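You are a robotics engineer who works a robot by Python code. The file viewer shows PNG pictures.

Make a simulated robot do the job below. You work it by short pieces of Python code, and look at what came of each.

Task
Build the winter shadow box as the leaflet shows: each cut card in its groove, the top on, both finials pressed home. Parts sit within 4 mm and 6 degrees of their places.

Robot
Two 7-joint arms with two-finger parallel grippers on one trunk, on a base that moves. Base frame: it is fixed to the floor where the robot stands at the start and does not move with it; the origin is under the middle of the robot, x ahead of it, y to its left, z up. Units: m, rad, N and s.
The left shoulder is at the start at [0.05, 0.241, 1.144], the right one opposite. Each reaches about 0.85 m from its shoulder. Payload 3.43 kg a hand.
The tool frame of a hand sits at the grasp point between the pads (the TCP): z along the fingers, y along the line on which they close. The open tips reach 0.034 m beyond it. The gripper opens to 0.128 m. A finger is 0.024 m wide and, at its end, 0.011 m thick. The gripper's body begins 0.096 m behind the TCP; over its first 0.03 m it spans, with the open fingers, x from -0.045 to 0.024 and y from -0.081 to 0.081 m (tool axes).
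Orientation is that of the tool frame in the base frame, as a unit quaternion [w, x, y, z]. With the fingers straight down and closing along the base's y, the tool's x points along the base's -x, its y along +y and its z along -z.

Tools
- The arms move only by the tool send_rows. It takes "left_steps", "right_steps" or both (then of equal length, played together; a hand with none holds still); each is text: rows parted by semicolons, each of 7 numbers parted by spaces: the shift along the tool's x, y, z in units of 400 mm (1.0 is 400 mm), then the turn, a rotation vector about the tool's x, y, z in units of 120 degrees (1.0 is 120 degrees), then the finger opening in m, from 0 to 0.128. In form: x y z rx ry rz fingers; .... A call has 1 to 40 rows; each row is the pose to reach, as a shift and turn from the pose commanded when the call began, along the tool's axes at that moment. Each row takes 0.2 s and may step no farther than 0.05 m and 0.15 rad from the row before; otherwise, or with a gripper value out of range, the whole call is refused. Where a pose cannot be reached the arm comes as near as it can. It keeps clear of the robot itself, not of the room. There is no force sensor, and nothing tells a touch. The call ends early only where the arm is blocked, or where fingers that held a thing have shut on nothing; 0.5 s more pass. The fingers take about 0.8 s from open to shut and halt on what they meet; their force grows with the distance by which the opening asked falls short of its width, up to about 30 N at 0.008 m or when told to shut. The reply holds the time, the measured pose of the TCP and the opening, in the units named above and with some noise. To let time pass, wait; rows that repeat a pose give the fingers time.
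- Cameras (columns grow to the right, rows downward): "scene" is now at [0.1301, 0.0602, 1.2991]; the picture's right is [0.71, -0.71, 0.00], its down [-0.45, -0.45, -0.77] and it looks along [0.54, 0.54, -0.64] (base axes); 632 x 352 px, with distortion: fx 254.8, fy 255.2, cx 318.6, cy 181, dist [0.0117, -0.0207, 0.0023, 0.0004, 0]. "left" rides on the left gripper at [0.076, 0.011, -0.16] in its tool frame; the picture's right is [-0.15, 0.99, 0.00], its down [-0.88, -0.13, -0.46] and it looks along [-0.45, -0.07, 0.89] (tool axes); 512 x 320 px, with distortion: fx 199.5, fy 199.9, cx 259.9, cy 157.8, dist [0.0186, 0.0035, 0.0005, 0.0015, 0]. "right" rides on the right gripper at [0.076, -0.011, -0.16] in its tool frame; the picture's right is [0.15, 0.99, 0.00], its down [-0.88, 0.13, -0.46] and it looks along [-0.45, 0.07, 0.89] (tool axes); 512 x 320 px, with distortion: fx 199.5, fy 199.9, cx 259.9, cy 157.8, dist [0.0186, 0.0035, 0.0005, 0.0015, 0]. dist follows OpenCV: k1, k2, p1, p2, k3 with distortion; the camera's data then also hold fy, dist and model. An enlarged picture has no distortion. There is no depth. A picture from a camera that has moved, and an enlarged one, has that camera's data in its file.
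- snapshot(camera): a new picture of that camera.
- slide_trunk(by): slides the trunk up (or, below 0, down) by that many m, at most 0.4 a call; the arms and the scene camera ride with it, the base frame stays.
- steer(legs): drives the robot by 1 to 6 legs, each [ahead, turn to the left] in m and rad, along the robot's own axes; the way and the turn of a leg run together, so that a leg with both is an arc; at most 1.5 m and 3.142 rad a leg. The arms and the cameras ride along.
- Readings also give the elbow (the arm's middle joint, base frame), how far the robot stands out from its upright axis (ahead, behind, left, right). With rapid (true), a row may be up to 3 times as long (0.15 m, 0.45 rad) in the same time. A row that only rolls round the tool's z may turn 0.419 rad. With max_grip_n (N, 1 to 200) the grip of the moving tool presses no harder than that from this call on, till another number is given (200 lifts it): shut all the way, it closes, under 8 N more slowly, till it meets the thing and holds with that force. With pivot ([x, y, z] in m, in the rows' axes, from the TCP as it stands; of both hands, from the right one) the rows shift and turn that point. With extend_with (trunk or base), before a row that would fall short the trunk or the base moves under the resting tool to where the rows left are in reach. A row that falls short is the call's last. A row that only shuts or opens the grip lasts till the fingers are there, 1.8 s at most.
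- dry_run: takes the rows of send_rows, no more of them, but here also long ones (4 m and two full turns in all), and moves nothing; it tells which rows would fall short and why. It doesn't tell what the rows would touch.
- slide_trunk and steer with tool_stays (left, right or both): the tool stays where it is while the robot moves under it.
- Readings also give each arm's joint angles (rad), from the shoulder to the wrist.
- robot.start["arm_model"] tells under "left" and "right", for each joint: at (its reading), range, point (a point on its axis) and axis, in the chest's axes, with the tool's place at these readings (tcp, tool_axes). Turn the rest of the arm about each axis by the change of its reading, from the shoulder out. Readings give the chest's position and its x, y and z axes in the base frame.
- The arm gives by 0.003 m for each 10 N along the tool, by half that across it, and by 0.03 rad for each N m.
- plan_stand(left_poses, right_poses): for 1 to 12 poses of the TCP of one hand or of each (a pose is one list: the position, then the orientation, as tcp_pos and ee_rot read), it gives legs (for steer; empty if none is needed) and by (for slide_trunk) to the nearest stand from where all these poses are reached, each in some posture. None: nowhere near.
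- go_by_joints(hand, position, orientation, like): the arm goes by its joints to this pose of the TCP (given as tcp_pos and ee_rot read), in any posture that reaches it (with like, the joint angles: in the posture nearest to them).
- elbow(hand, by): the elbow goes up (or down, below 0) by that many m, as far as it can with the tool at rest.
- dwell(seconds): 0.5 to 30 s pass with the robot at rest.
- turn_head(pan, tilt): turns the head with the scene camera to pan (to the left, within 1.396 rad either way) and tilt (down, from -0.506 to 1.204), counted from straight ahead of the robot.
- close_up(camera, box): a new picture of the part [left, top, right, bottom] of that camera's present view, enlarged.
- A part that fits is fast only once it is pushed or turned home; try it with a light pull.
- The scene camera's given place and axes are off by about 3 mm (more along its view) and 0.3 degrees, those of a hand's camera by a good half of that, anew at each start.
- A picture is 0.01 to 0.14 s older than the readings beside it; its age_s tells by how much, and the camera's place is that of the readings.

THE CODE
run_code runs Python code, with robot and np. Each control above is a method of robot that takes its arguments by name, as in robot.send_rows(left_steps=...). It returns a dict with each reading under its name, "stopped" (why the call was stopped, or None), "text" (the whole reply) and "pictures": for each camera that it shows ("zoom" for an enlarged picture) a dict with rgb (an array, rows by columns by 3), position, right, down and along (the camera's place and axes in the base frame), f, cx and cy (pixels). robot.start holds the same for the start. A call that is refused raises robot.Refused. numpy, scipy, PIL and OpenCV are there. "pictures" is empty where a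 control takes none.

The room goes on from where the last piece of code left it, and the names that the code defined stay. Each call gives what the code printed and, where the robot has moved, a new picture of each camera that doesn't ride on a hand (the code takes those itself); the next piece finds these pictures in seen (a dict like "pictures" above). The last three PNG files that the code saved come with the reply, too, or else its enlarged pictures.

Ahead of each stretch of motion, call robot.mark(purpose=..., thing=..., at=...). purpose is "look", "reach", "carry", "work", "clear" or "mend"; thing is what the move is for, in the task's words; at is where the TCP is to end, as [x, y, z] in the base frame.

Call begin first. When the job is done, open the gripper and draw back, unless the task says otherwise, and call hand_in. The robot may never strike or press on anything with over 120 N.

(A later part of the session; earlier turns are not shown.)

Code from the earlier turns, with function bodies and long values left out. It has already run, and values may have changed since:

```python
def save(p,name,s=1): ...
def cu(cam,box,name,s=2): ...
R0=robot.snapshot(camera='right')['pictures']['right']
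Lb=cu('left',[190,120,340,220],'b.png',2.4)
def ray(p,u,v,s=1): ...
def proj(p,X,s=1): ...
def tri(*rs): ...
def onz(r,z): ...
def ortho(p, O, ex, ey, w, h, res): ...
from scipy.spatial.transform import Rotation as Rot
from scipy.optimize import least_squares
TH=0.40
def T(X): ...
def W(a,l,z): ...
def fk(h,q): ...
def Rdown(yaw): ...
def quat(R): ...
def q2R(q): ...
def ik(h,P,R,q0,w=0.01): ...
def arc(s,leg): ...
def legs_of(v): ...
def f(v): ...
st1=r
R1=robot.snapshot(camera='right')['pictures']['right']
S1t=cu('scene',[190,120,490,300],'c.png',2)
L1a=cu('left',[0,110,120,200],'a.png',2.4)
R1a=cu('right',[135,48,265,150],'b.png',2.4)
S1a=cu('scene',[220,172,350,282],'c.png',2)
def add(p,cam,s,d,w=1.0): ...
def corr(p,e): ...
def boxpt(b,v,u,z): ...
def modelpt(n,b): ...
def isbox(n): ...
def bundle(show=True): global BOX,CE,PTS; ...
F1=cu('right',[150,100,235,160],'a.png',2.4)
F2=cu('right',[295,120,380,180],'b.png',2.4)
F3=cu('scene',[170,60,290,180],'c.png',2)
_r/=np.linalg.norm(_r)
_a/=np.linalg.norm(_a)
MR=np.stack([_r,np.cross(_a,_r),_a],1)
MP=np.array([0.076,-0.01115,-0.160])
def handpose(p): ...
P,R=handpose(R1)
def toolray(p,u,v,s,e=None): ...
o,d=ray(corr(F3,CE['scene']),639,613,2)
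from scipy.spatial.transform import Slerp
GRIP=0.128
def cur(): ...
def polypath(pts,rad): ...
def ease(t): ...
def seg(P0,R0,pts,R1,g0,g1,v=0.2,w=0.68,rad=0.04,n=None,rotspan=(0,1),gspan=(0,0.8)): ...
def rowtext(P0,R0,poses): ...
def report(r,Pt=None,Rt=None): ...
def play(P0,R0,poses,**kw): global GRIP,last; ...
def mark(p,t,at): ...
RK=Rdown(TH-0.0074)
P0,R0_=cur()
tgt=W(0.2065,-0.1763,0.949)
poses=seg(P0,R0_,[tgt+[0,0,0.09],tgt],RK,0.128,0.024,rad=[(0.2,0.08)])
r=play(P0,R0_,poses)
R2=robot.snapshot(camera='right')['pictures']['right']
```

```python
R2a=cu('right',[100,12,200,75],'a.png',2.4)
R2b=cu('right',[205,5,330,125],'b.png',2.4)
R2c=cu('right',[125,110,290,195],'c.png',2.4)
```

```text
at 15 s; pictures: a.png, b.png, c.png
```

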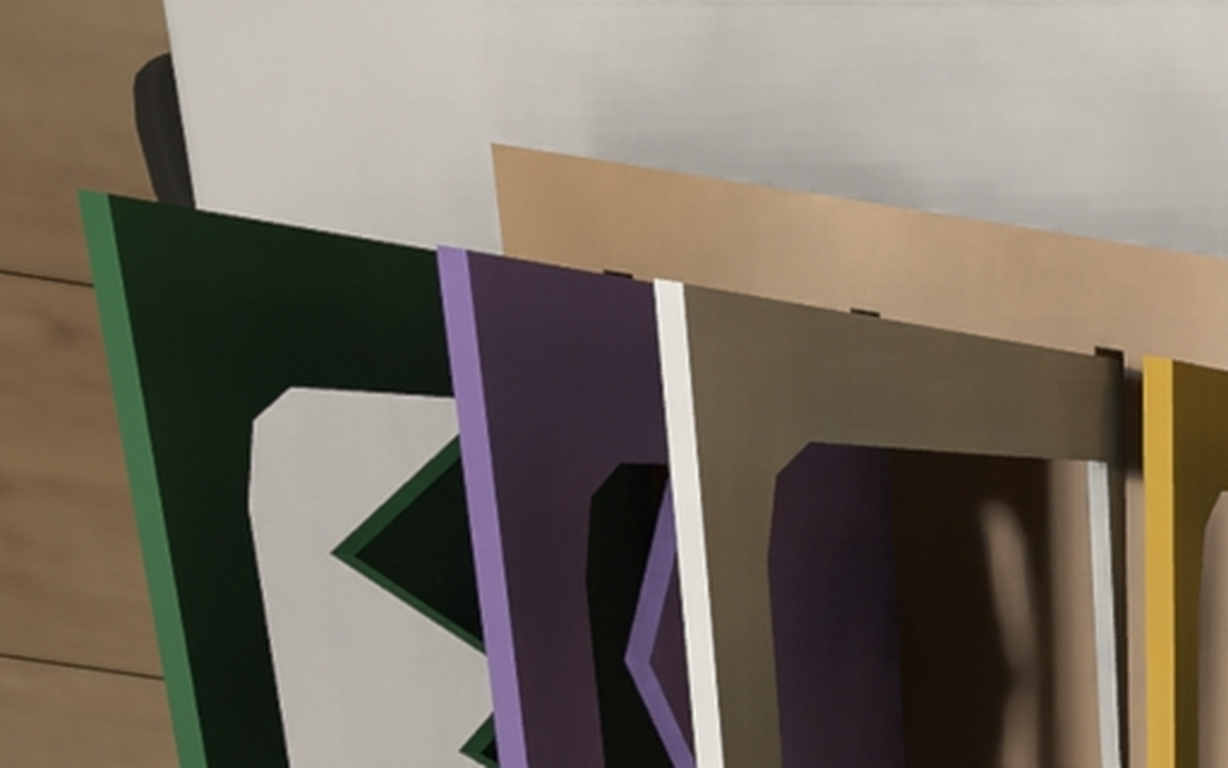

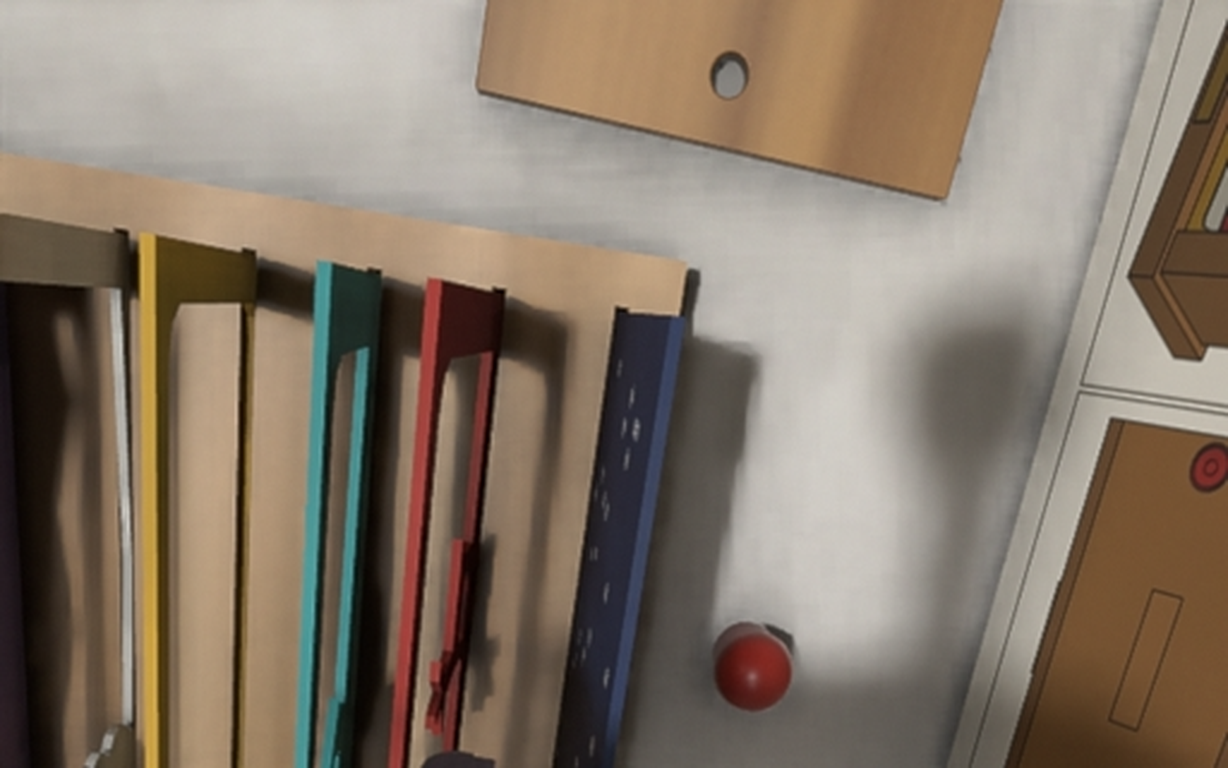

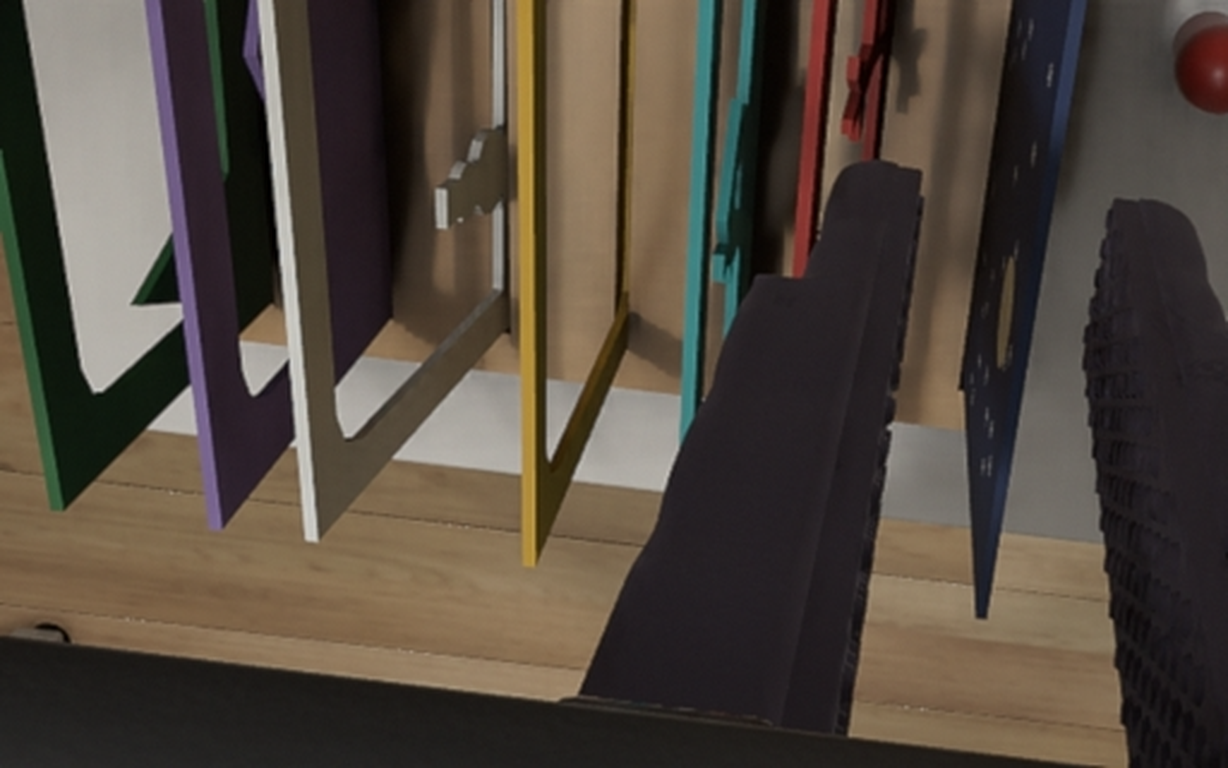

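```python
add(R2a,'right',2.4,dict(greenL=(93,192),purpleL=(452,247),whiteL=(669,281),yellowL=(1157,357)))
add(R2b,'right',2.4,dict(tealL=(325,262),redL=(435,279),navyL=(677,317),holeR=(729,75),fin2=(753,672),lidFR=(477,89),lidBR=(946,197)))
add(R2c,'right',2.4,dict(greenR=(58,510),purpleR=(216,529),whiteR=(312,541),yellowR=(530,566),navyR=(982,618)))
add(S1t,'scene',2,dict(lidFR=(697,283),lidBR=(658,169),lidBL=(384,208),lidFL=(399,329)))
add(L1a,'left',2.4,dict(lidBR=(218,728),lidBL=(759,745)))
add(Lb,'left',2.4,dict(lidBR=(872,572),lidFR=(766,379)))
bundle()
print([onz(toolray(p,u,v,2.4),0.034) for p,u,v in [(F1,657,205),(F1,657,492),(F2,463,192),(F2,380,455),(R2c,921,171),(R2c,1115,199)]])
def hz(p,u,v,z,s=2.4,cam='right'): return T(onz(ray(corr(p,CE[cam]),u,v,s),z))
print('thick',hz(R2a,654,279,.89),hz(R2a,683,283,.89))
print('slots',[hz(R2a,u,v,.797) for u,v in [(604,270),(632,274),(851,309),(879,313),(1095,347),(1123,351)]],[hz(R2b,u,v,.797) for u,v in [(249,249),(374,269),(499,288),(622,307)]])
print('fin2',hz(R2b,753,672,0.799))
```

```text
rms 0.5524976639353505
scene [-0.0013 -0.0003 -0.0044 -0.0038 -0.0006  0.0018]
left [-0.0007 -0.0014 -0.0013 -0.0026 -0.0007  0.0012]
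right [ 0.0003  0.0014  0.0032  0.0012  0.0006 -0.0029]
[0.049  1.0625 1.2794] [ 0.0001  0.     -0.     -0.0004  0.0006 -0.0002]
[0.1301 0.0602 1.2991] [-0.     -0.     -0.0001  0.0002 -0.0001  0.0001]
[0.1923 0.5487 1.2843] [-0.     -0.     -0.     -0.0004  0.0001  0.    ]
[0.278  0.4872 1.2785] [-0.0002 -0.0002 -0.0001 -0.     -0.0008  0.0004]
[0.2849 0.6898 1.2741] [-0.0002  0.      0.0002 -0.0001 -0.0003  0.0004]
[0.292  0.0459 1.2724] [ 0.0001  0.0001  0.     -0.0002  0.     -0.0002]
[0.6125 0.4902 1.1077] [ 0.0001  0.0001 -0.      0.0005  0.0003 -0.0006]
box [0.4234 0.6539 0.9061 0.3438 0.0896 0.0775 0.0502 0.0827 0.0203] [0.0854 0.1239 0.9061]
fin1 [ 0.112  -0.0025  0.7991]
greenL [ 0.0556 -0.101   0.8898]
greenR [ 0.0552 -0.2509  0.8895]
holeL [0.2316 0.1096 0.7869]
holeR [ 0.2221 -0.0557  0.7868]
lidBL [0.2823 0.1183 0.7859]
lidBR [ 0.2715 -0.0705  0.7866]
lidFR [ 0.1715 -0.0646  0.7847]
navyL [ 0.212  -0.1012  0.8898]
navyR [ 0.2118 -0.2512  0.8897]
purpleL [ 0.0818 -0.1009  0.8901]
purpleR [ 0.0812 -0.2512  0.8895]
redL [ 0.1761 -0.1011  0.8902]
tealL [ 0.16   -0.1012  0.8903]
whiteL [ 0.0978 -0.101   0.8901]
whiteR [ 0.0972 -0.2512  0.8896]
yellowL [ 0.1342 -0.101   0.8902]
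yellowR [ 0.1339 -0.2511  0.8898]
[array([ 0.0122, -0.0646,  0.034 ]), array([-0.0114, -0.0645,  0.034 ]), array([0.0119, 0.0658, 0.034 ]), array([-0.0117,  0.0658,  0.034 ]), array([ 0.0119, -0.0126,  0.034 ]), array([0.0119, 0.0136, 0.034 ])]
thick [ 0.0966 -0.1009  0.89  ] [ 0.0987 -0.1009  0.89  ]
slots [array([ 0.0482, -0.0999,  0.797 ]), array([ 0.0512, -0.0999,  0.797 ]), array([ 0.0744, -0.1   ,  0.797 ]), array([ 0.0774, -0.1   ,  0.797 ]), array([ 0.1005, -0.1001,  0.797 ]), array([ 0.1035, -0.1   ,  0.797 ])] [array([ 0.1282, -0.1001,  0.797 ]), array([ 0.1542, -0.1003,  0.797 ]), array([ 0.1805, -0.1003,  0.797 ]), array([ 0.2066, -0.1003,  0.797 ])]
fin2 [ 0.2491 -0.172   0.799 ]
at 15 s; pictures: none, as the robot has not moved
```

```python
CER=np.array([-0.00025,0.0013,0.0032,0.0012,0.0006,-0.0029]); CE['right']=CER
print([onz(toolray(p,u,v,2.4),0.034) for p,u,v in [(F1,657,205),(F1,657,492),(F2,463,192),(F2,380,455),(R2c,921,171),(R2c,1115,199)]])
RK=Rdown(TH-0.003)
def go(pts,R1,g=None,extra=None,kw={},**k):
    P0,R0=cur(); g=GRIP if g is None else g
    poses=seg(P0,R0,pts,R1,GRIP,g,**k)
    if extra is not None: poses+= [(poses[-1][0],poses[-1][1],extra)]
    return play(P0,R0,poses,**kw)
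tgt=W(0.2062,-0.1761,0.915)
mark('reach','night-sky card',tgt)
go([tgt],RK,v=0.08)
R3=cu('right',[205,35,330,160],'a.png',2.4)
S3=cu('scene',[375,115,445,165],'b.png',2)
```

```text
[array([ 0.0121, -0.0651,  0.034 ]), array([-0.0114, -0.065 ,  0.034 ]), array([0.0119, 0.0653, 0.034 ]), array([-0.0117,  0.0653,  0.034 ]), array([ 0.0119, -0.0132,  0.034 ]), array([0.0119, 0.013 , 0.034 ])]
t 16.5 stopped None TCP [ 0.2063 -0.1747  0.9154] grip 0.0239 chest z 1.1422 q [1.684, 1.1, -1.693, 1.658, -1.525, 1.538, -0.89]
   err mm [0.1287 1.3524 0.3605] rot [-0.0077  0.0044 -0.0086]
at 17 s; pictures: scene, a.png, b.png
```

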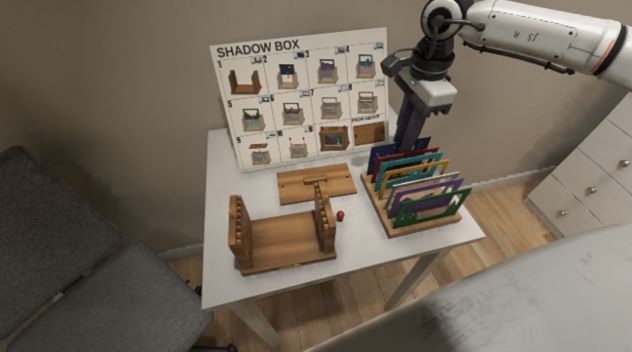

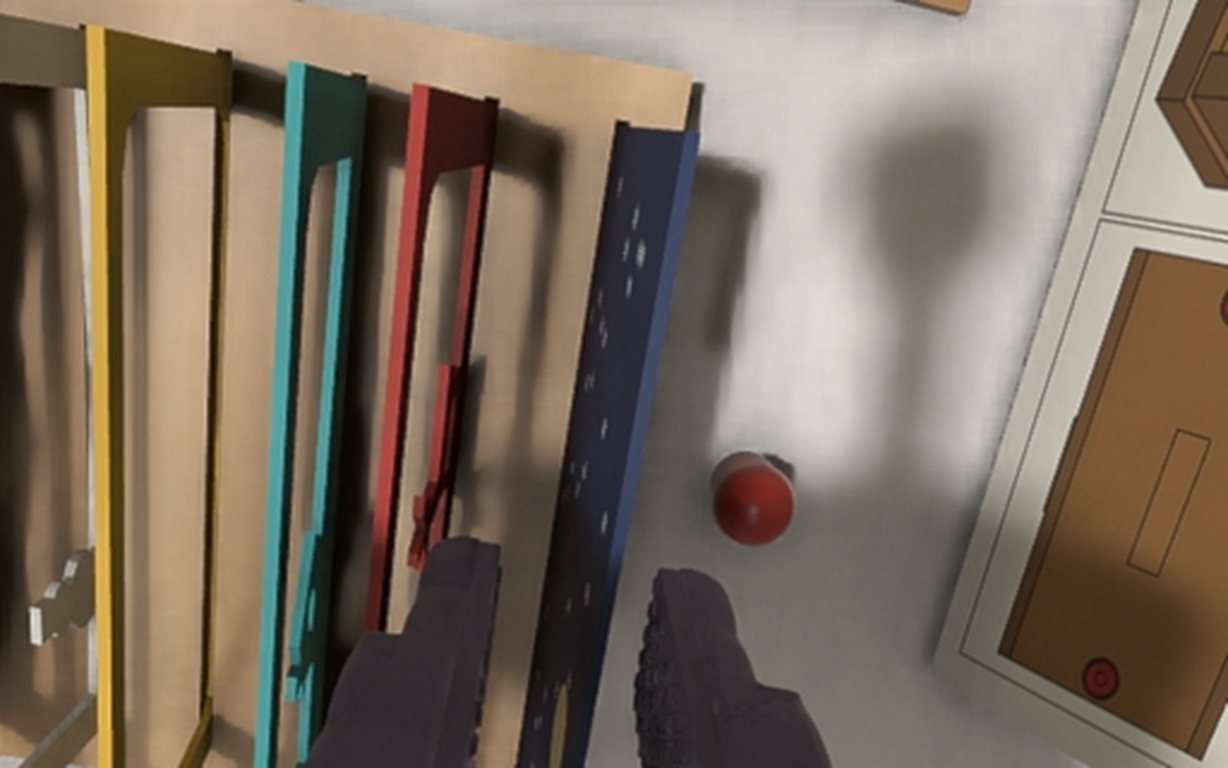

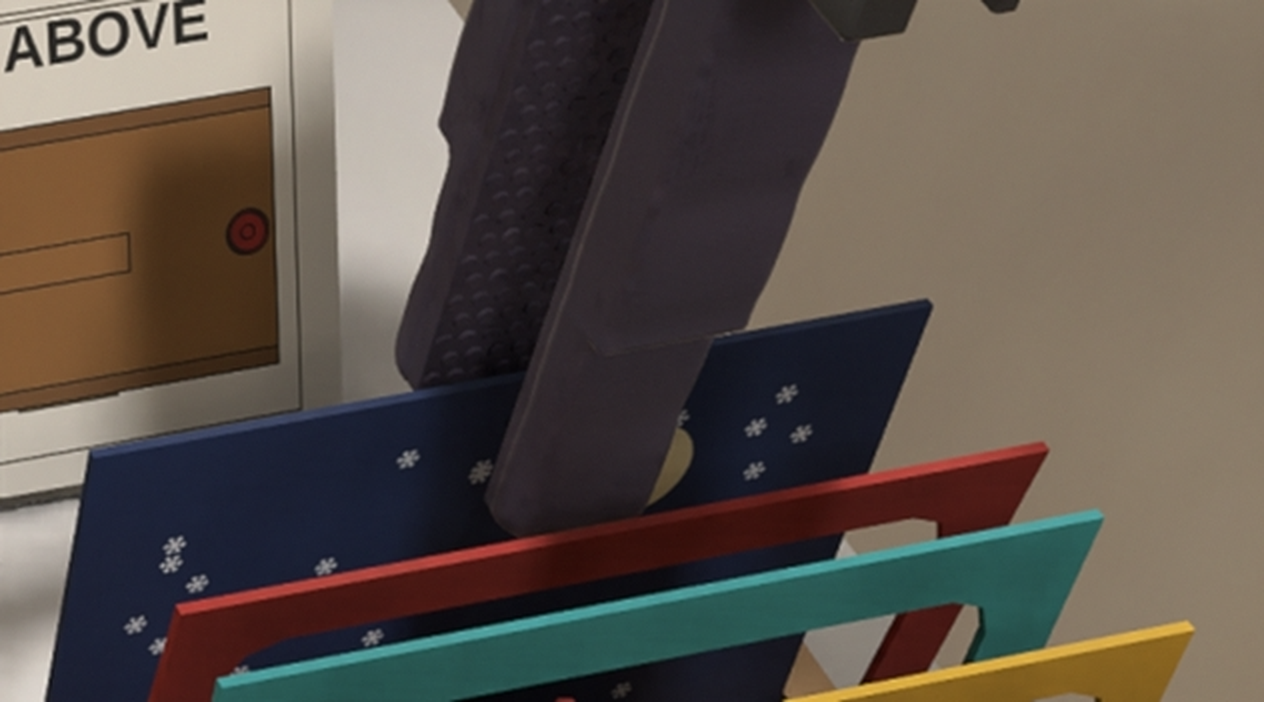

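```python
def H(P,R): M=np.eye(4); M[:3,:3]=R; M[:3,3]=P; return M
m0=H(*handpose(R1)); m1=H(*handpose(R2))
c0=H(m0[:3,3],Rdown(0.532+np.pi/2))
c1=c0@np.linalg.inv(m0)@H(W(0.2065,-0.1763,0.949),Rdown(TH-0.0074))
c2=c1@np.linalg.inv(m1)@H(W(0.2062,-0.1761,0.915),RK)
CMD=(c2[:3,3],c2[:3,:3])
LOG=[]
def play(poses,**kw):
    global GRIP,last,CMD
    last=robot.send_rows(right_steps=rowtext(CMD[0],CMD[1],poses),**kw); GRIP=poses[-1][2]
    CMD=(poses[-1][0],poses[-1][1])
    if last['stopped']: print('!!!',last['text'])
    LOG.append((CMD,cur(),last['right_joint angles']))
    report(last,*CMD); return last
def go(pts,R1,g=None,extra=None,kw={},**k):
    g=GRIP if g is None else g
    poses=seg(CMD[0],CMD[1],pts,R1,GRIP,g,**k)
    if extra is not None: poses+= [(poses[-1][0],poses[-1][1],extra)]
    return play(poses,**kw)
def grip(g,**kw): return play([(CMD[0],CMD[1],g)],**kw)
report(last,*CMD)
grip(0.0)
R4=cu('right',[205,35,330,160],'a.png',2.4)
S4=cu('scene',[355,130,480,240],'b.png',2)
```

```text
t 16.5 stopped None TCP [ 0.2063 -0.1747  0.9154] grip 0.0239 chest z 1.1422 q [1.684, 1.1, -1.693, 1.658, -1.525, 1.538, -0.89]
   err mm [-1.0394  1.1576 -1.7742] rot [-0.0029  0.0044 -0.0029]
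t 17.3 stopped None TCP [ 0.2062 -0.1749  0.9154] grip 0.001 chest z 1.1421 q [1.682, 1.1, -1.693, 1.658, -1.524, 1.538, -0.89]
   err mm [-1.2164  1.0544 -1.78  ] rot [-0.0023  0.0044 -0.0024]
at 17 s; pictures: scene, a.png, b.png
```

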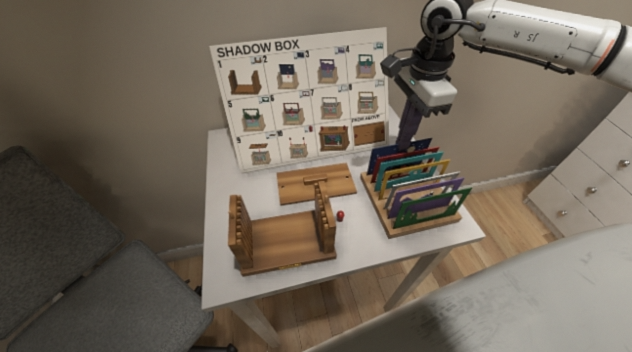

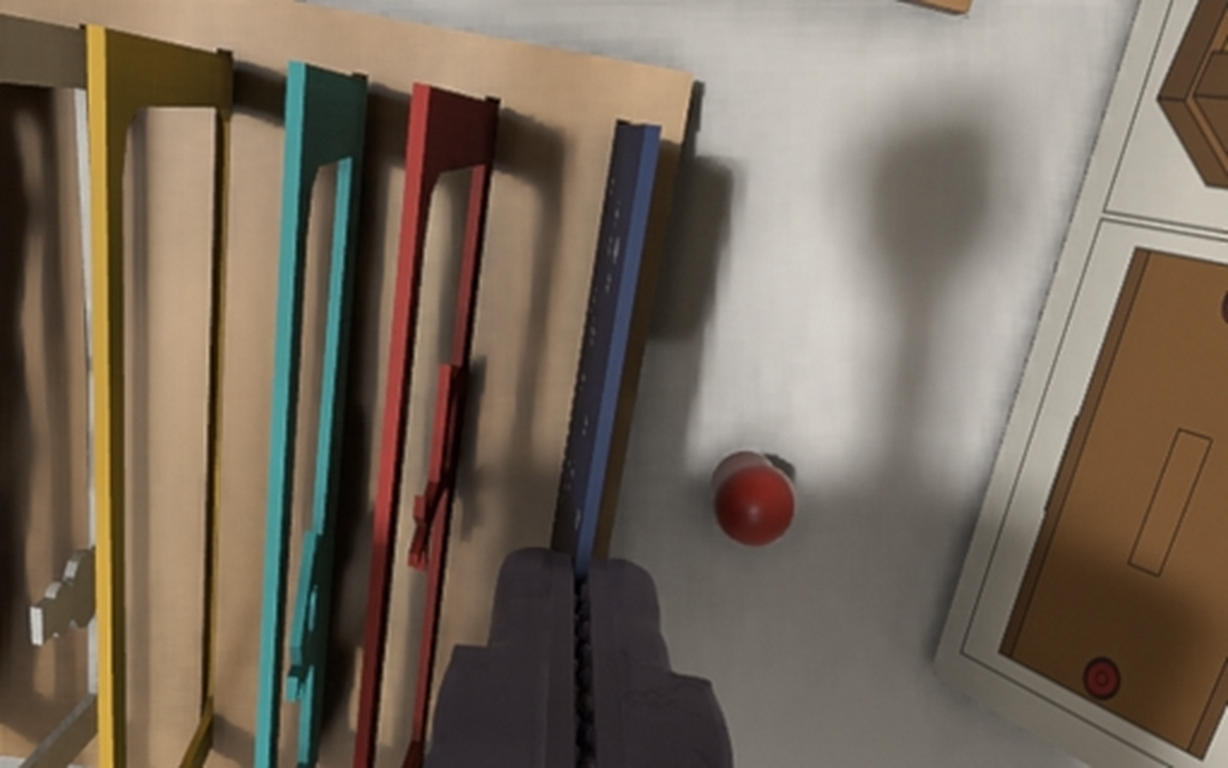

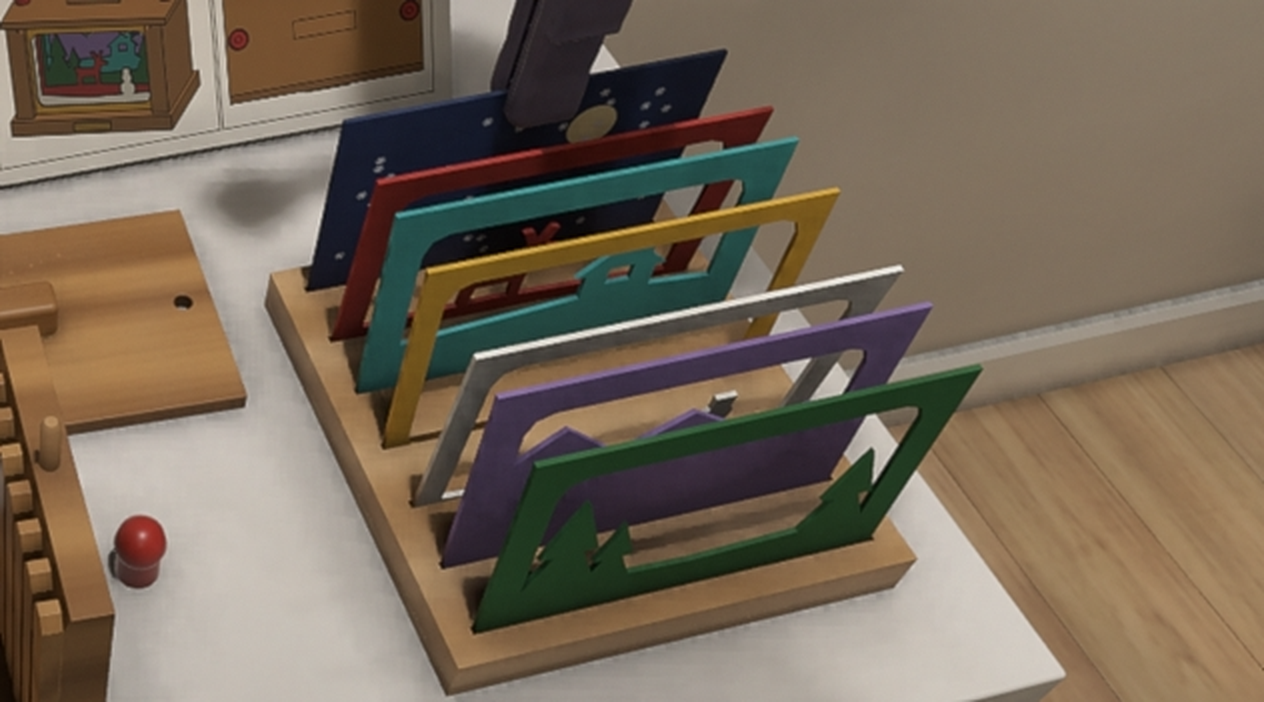

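```python
def B(v,u,z): p=boxpt(BOX,v,u,0); p[2]=z; return p
def TB(X):
    X=np.array(X); c,s=np.cos(BOX[3]),np.sin(BOX[3]); d=X-BOX[:3]; return np.array([d[...,0]*c+d[...,1]*s,-d[...,0]*s+d[...,1]*c,X[...,2]]).T
RB=Rdown(BOX[3])
tgt=B(0.039,0.001,1.052)
p1=CMD[0].copy(); p1[2]=1.085; p2=tgt.copy(); p2[2]=1.085
mark('carry','night-sky card',B(0.039,0,0.932))
go([p1,p2,tgt],RB,v=0.2,rad=[(0.11,0.11),(0.08,0.03)],rotspan=(0.3,0.9))
R5=robot.snapshot(camera='right')['pictures']['right']; save(R5,'a.png',2)
R5a=cu('right',[180,25,300,100],'b.png',2.4)
S5=cu('scene',[190,90,370,280],'c.png',2)
```

```text
t 21.2 stopped None TCP [0.1238 0.122  1.0492] grip 0.001 chest z 1.1422 q [1.936, 0.389, -1.578, 1.642, -1.227, 1.676, -0.117]
   err mm [-0.6347 -0.7163 -2.8044] rot [-0.0029  0.0005 -0.004 ]
at 21 s; pictures: scene, a.png, b.png, c.png
```

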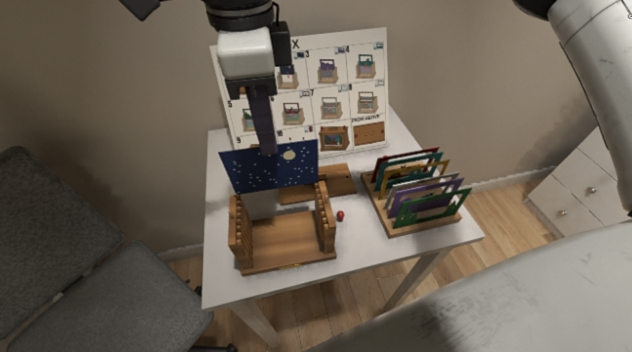

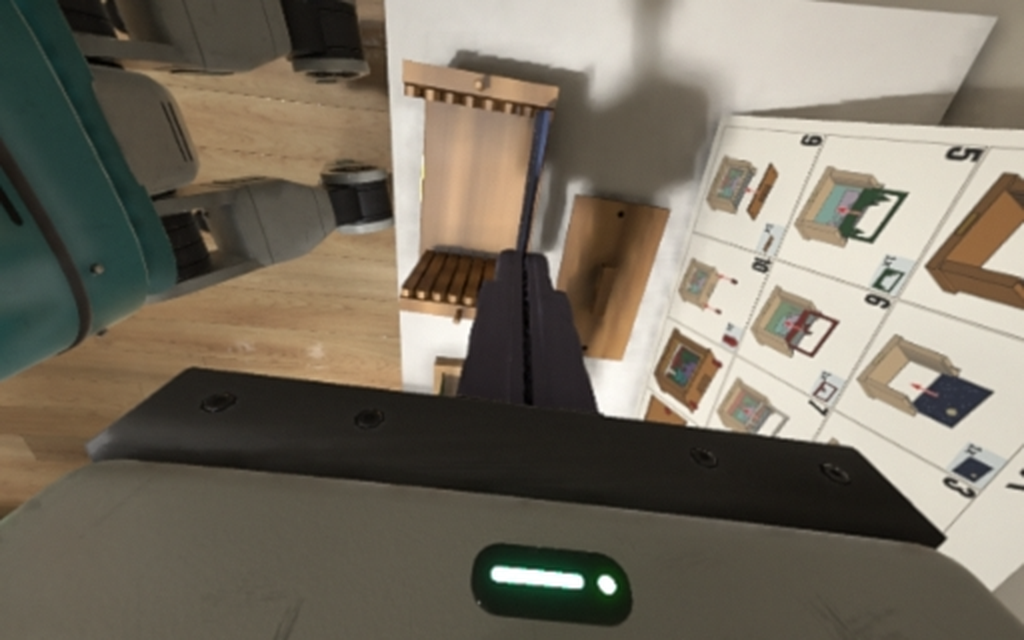

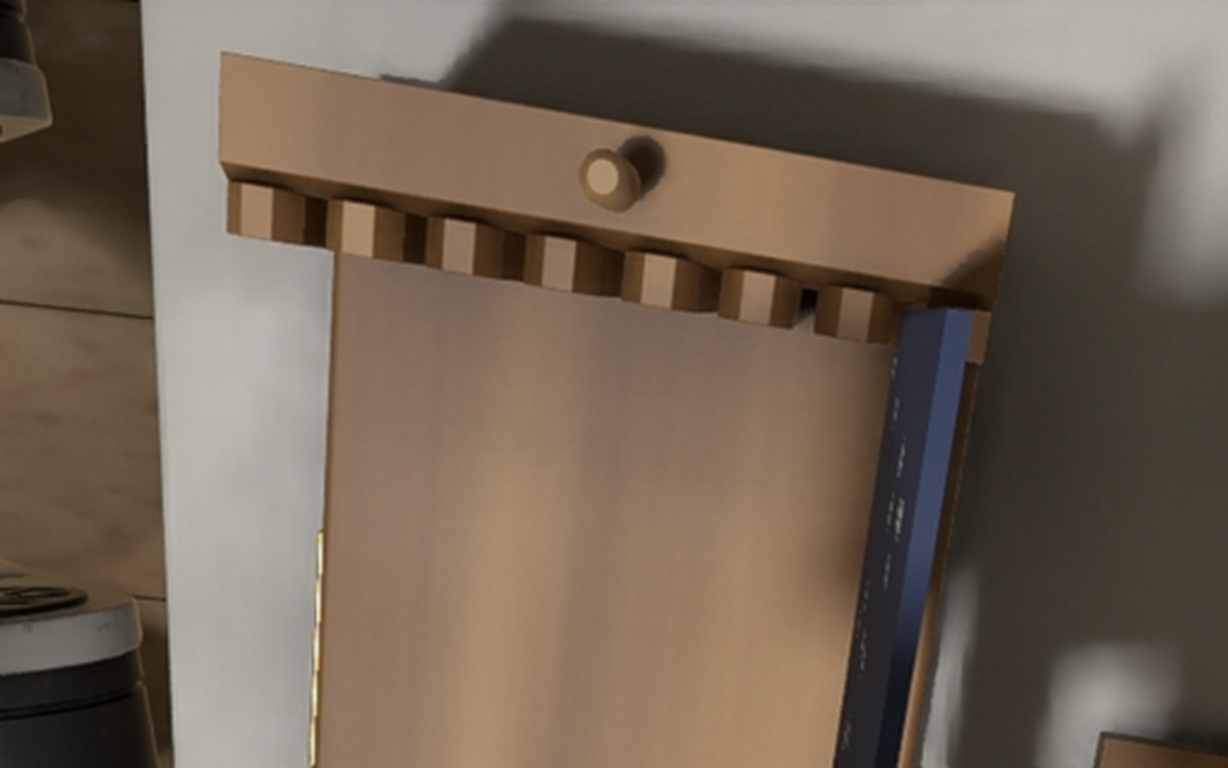

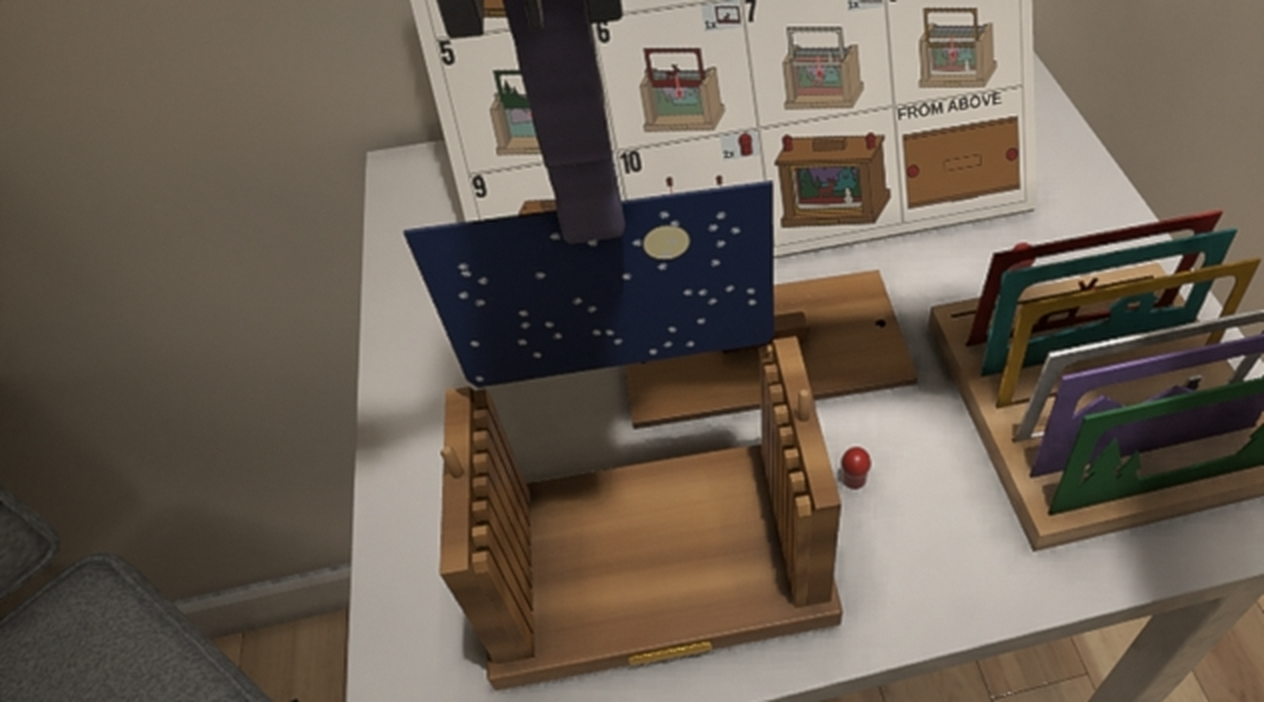

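```python
R5b=cu('right',[190,112,275,168],'a.png',2.4)
S5a=cu('scene',[222,160,332,222],'b.png',2)
R5c=cu('right',[265,85,350,190],'c.png',2.4)
def hb(p,u,v,z,s=2.4,cam='right'): return TB(onz(ray(corr(p,CE[cam]),u,v,s),z))
print('wall',[hb(R5a,u,v,.9061) for u,v in [(222,52),(219,161),(1015,193),(998,295)]])
print('peg',hb(R5a,602,177,.9264))
print('ribs',[hb(R5a,u,v,.904) for u,v in [(257,210),(357,228),(459,246),(558,264),(657,281),(755,298),(854,315)]])
for z in (0.0254,): print('top corner',onz(toolray(R5a,948,308,2.4),z),onz(toolray(R5a,975,312,2.4),z))
print('bottom',onz(toolray(R5a,898,317,2.4),0.0254+0.105))
def card_in_tool(p,u,v,s=2):
    P,R=cur(); o,d=ray(corr(p,CE['scene']),u,v,s); o=R.T@(o-P); d=R.T@d; return o+d*(-0.001-o[1])/d[1]
print([card_in_tool(S5,u,v) for u,v in [(405,232),(772,183),(475,387),(774,341)]])
print(TB(cur()[0]))
```

```text
wall [array([-0.0504,  0.0901,  0.9061]), array([-0.0505,  0.0782,  0.9061]), array([0.0501, 0.0901, 0.9061]), array([0.0502, 0.0784, 0.9061])]
peg [-0.0003  0.0831  0.9264]
ribs [array([-0.0461,  0.0735,  0.904 ]), array([-0.0332,  0.0734,  0.904 ]), array([-0.02  ,  0.0733,  0.904 ]), array([-0.0071,  0.0732,  0.904 ]), array([0.0059, 0.0732, 0.904 ]), array([0.0188, 0.0732, 0.904 ]), array([0.032 , 0.0732, 0.904 ])]
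top corner [ 0.0747 -0.001   0.0254] [0.0748 0.0012 0.0254]
bottom [ 0.0736 -0.0012  0.1304]
[array([ 0.073 , -0.001 ,  0.0232]), array([-0.075 , -0.001 ,  0.0233]), array([ 0.071 , -0.001 ,  0.1273]), array([-0.0757, -0.001 ,  0.1276])]
[0.0384 0.0002 1.0492]
at 21 s; pictures: a.png, b.png, c.png
```

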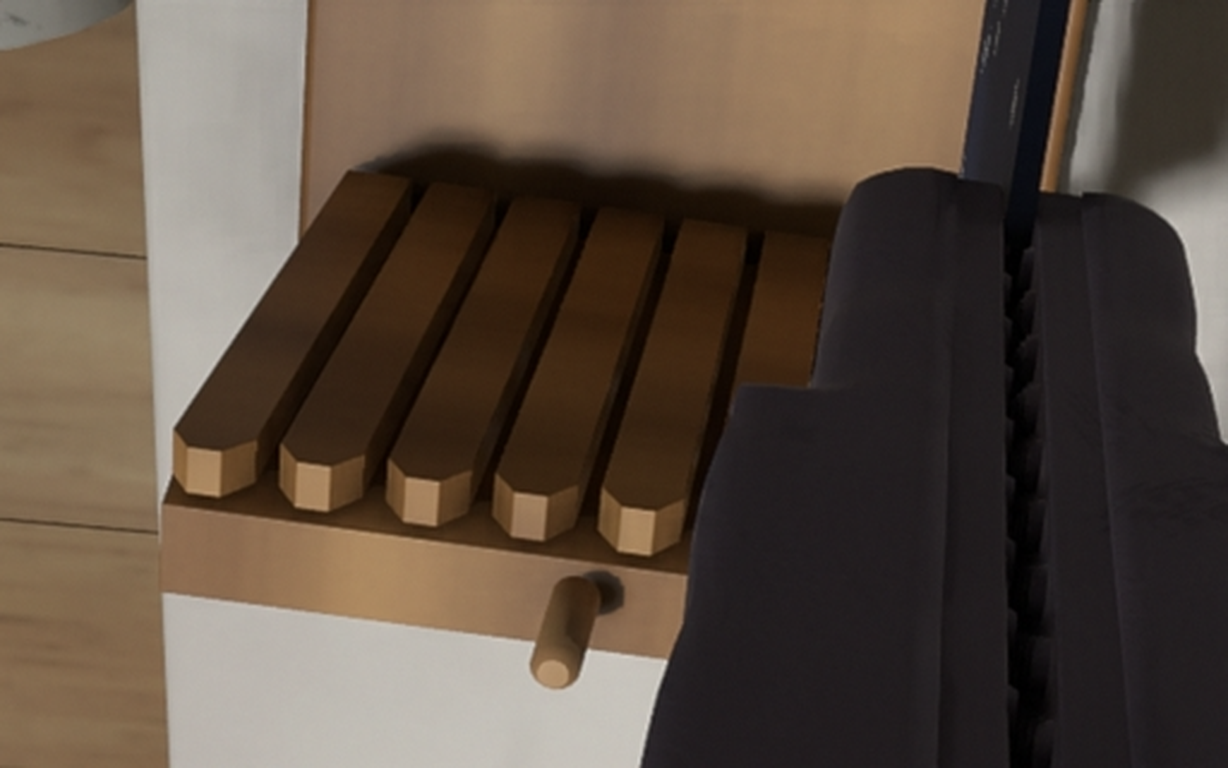

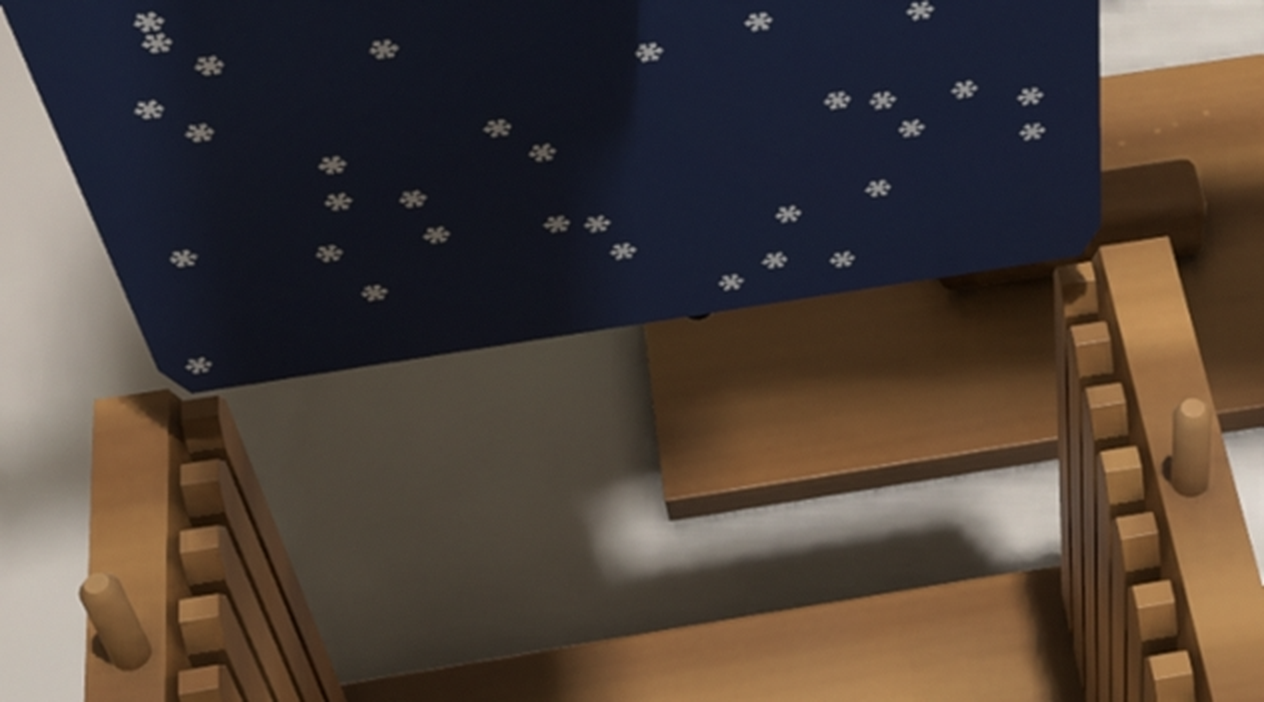

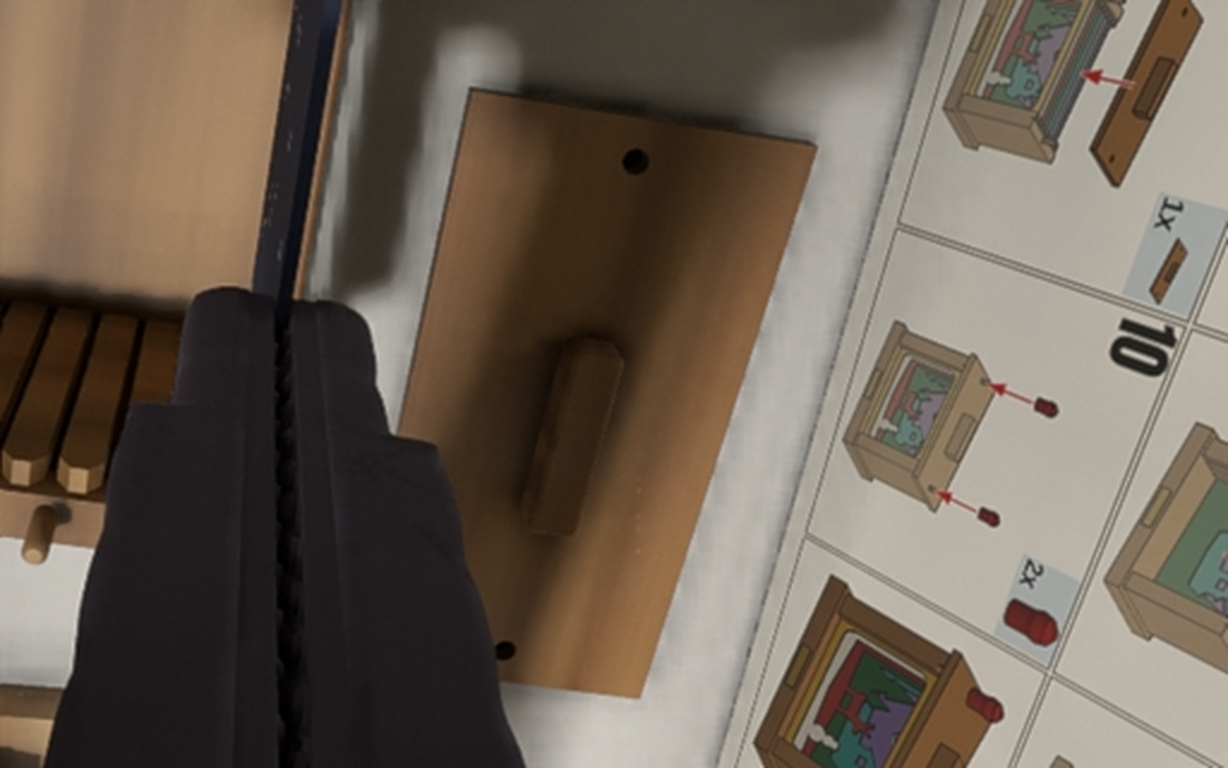

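```python
def fitbox(obs,b0=None,freez=True):
    b=BOX.copy()
    def f(x):
        b[:4]=x
        if not freez: b[2]=BOX[2]
        return np.ravel([(proj(corr(p,CE['right']),modelpt(n,b),2.4)[0]-uv)/2.4 for p,n,uv in obs])
    s=least_squares(f,BOX[:4],x_scale=1e-3); f(s.x); print('res',s.fun.round(1)); return b
BOX[5]=0.0778
b=fitbox([(R5a,'LFO',(222,52)),(R5a,'LFI',(219,161)),(R5a,'LBO',(1015,193)),(R5a,'LBI',(998,295)),(R5a,'pegL',(602,177)),(R5b,'pegR',(554,674)),(R5b,'RFI',(164,501)),(R5b,'RFO',(160,592))])
print(b,TB(b[:3]))
o,d=ray(corr(R5b,CER),349,170,2.4)
for z in (0.79,0.795,0.80): print(TB(onz((o,d),z)))
print('R ribs',[hb(R5b,u,v,z) for z in (0.904,0.906) for u,v in [(204,472),(637,531)]], 'rib inner',hb(R5b,204,448,.906),hb(R5a,257,235,.906))
print('base corner',[TB(tri(ray(corr(S1a,CE['scene']),*a,2),ray(corr(R1a,CER),*c,2.4))[0]) for a,c in [((884,524),(479,101)),((430,610),(956,277))]])
print([card_in_tool(S5a,u,v) for u,v in [(158,369),(191,392),(1082,255),(1101,226)]])
P,R=cur(); print([TB(P+R@np.array([x,0,0.1304])) for x in (0.074,-0.076)])
```

```text
res [ 0.3 -0.2  0.7 -0.4 -0.6 -0.2 -0.9  0.2  0.5 -0.3 -0.5  0.2 -0.3  1.2  0.7 -0.5]
[0.423  0.6543 0.9058 0.3433 0.0896 0.0778 0.0502 0.0827 0.0203] [-0.0003  0.0005  0.9058]
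[-0.0522 -0.0727  0.79  ]
[-0.0513 -0.0709  0.795 ]
[-0.0503 -0.0692  0.8   ]
R ribs [array([-0.0462, -0.0732,  0.904 ]), array([ 0.0061, -0.0731,  0.904 ]), array([-0.0457, -0.0722,  0.906 ]), array([ 0.0063, -0.0721,  0.906 ])] rib inner [-0.0457 -0.069   0.906 ] [-0.0455  0.0706  0.906 ]
base corner [array([-0.0503, -0.0701,  0.8017]), array([-0.0499,  0.0701,  0.8002])]
[array([ 0.0735, -0.001 ,  0.1212]), array([ 0.0701, -0.001 ,  0.1282]), array([-0.0728, -0.001 ,  0.1285]), array([-0.076 , -0.001 ,  0.1218])]
[array([0.0385, 0.0743, 0.9188]), array([ 0.0391, -0.0757,  0.9188])]
at 21 s; pictures: none, as the robot has not moved
```

```python
BOX[:4]=b[:4]; RB=Rdown(BOX[3])
tgt=B(0.0394,0.0014,0.9338)
mark('carry','night-sky card',tgt)
go([B(0.0394,0.0014,1.04),tgt],RB,v=0.08,rad=0.005)
P,R=cur(); print(TB(P))
R6=cu('right',[150,15,330,150],'a.png',2.4)
S6=cu('scene',[220,165,350,282],'b.png',2)
```

```text
t 23.9 stopped None TCP [0.1247 0.1234 0.9322] grip 0.001 chest z 1.1421 q [1.761, 0.403, -1.719, 1.744, -1.415, 1.47, -0.066]
   err mm [ 0.1289 -0.2691 -1.6216] rot [-0.0024  0.0007 -0.0049]
[0.0395 0.0011 0.9322]
at 24 s; pictures: scene, a.png, b.png
```

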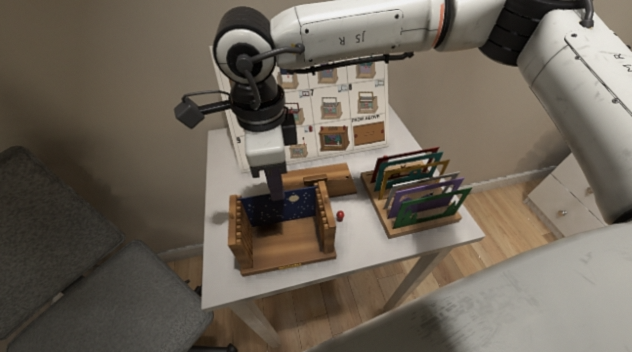

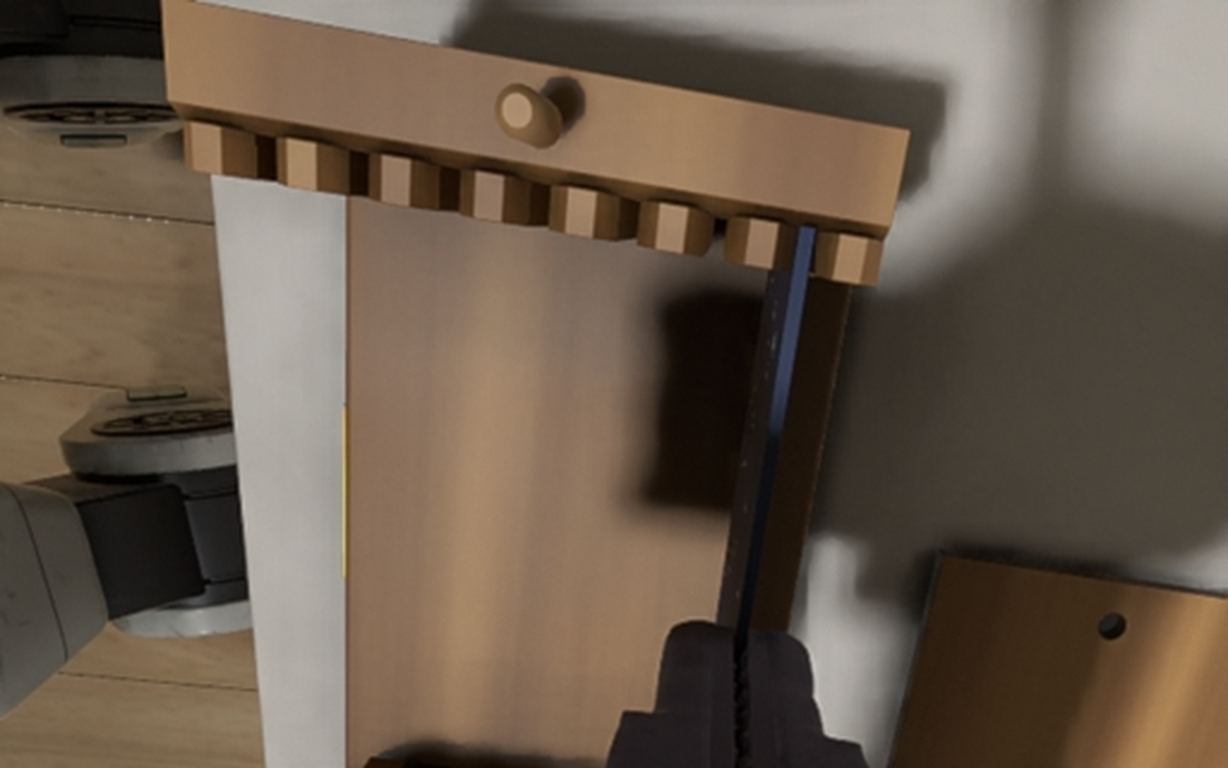

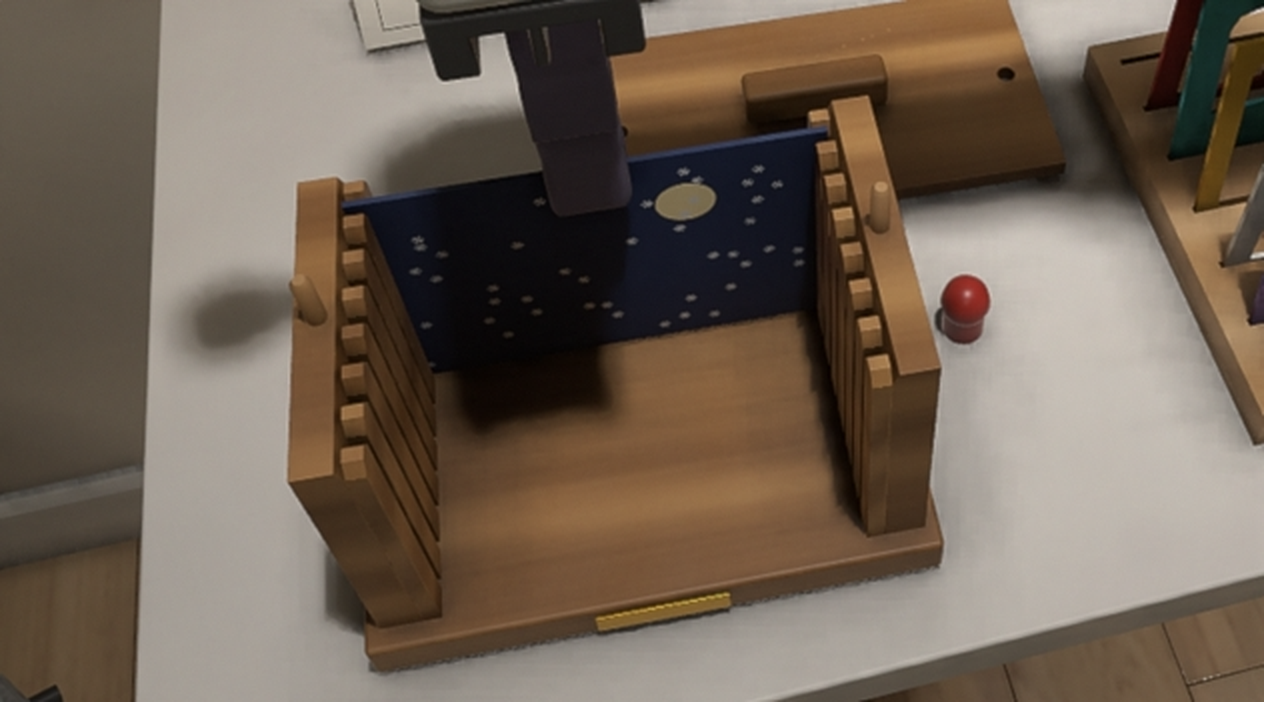

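```python
def leave_and_reach(prev,name,tgt,g,Rt=None,zc=0.995,grel=None):
    Rt=RK if Rt is None else Rt
    p1=CMD[0].copy(); p1[2]=zc; p2=tgt.copy(); p2[2]=zc
    mark('clear',prev,CMD[0])
    grip(g if grel is None else grel)
    global Srel,Rrel
    Srel=robot.close_up(camera='scene',box=[220,165,350,282])['pictures']['zoom']
    Rrel=robot.close_up(camera='right',box=[150,15,400,170])['pictures']['zoom']
    mark('reach',name,tgt)
    go([p1,p2,tgt],Rt,g=g,v=0.2,rad=[(0.045,0.05),(0.08,0.045)],rotspan=(0.1,0.85))
tgt=W(0.0767,-0.1761,0.935)
leave_and_reach('night-sky card','purple mountain card',tgt,0.0145)
R7=cu('right',[215,40,315,190],'a.png',2.4)
S7=cu('scene',[220,165,350,282],'b.png',2)
```

```text
t 24.7 stopped None TCP [0.1243 0.124  0.9327] grip 0.015 chest z 1.1421 q [1.759, 0.4, -1.719, 1.742, -1.415, 1.47, -0.058]
   err mm [-0.3443  0.391  -1.1019] rot [-0.0041  0.0019  0.005 ]
t 28.4 stopped None TCP [ 0.0765 -0.1741  0.9337] grip 0.015 chest z 1.1421 q [1.761, 1.417, -1.681, 2.19, -1.503, 1.618, -0.661]
   err mm [-0.199   2.0219 -1.2908] rot [-0.0023  0.0015  0.0009]
at 28 s; pictures: scene, a.png, b.png
```

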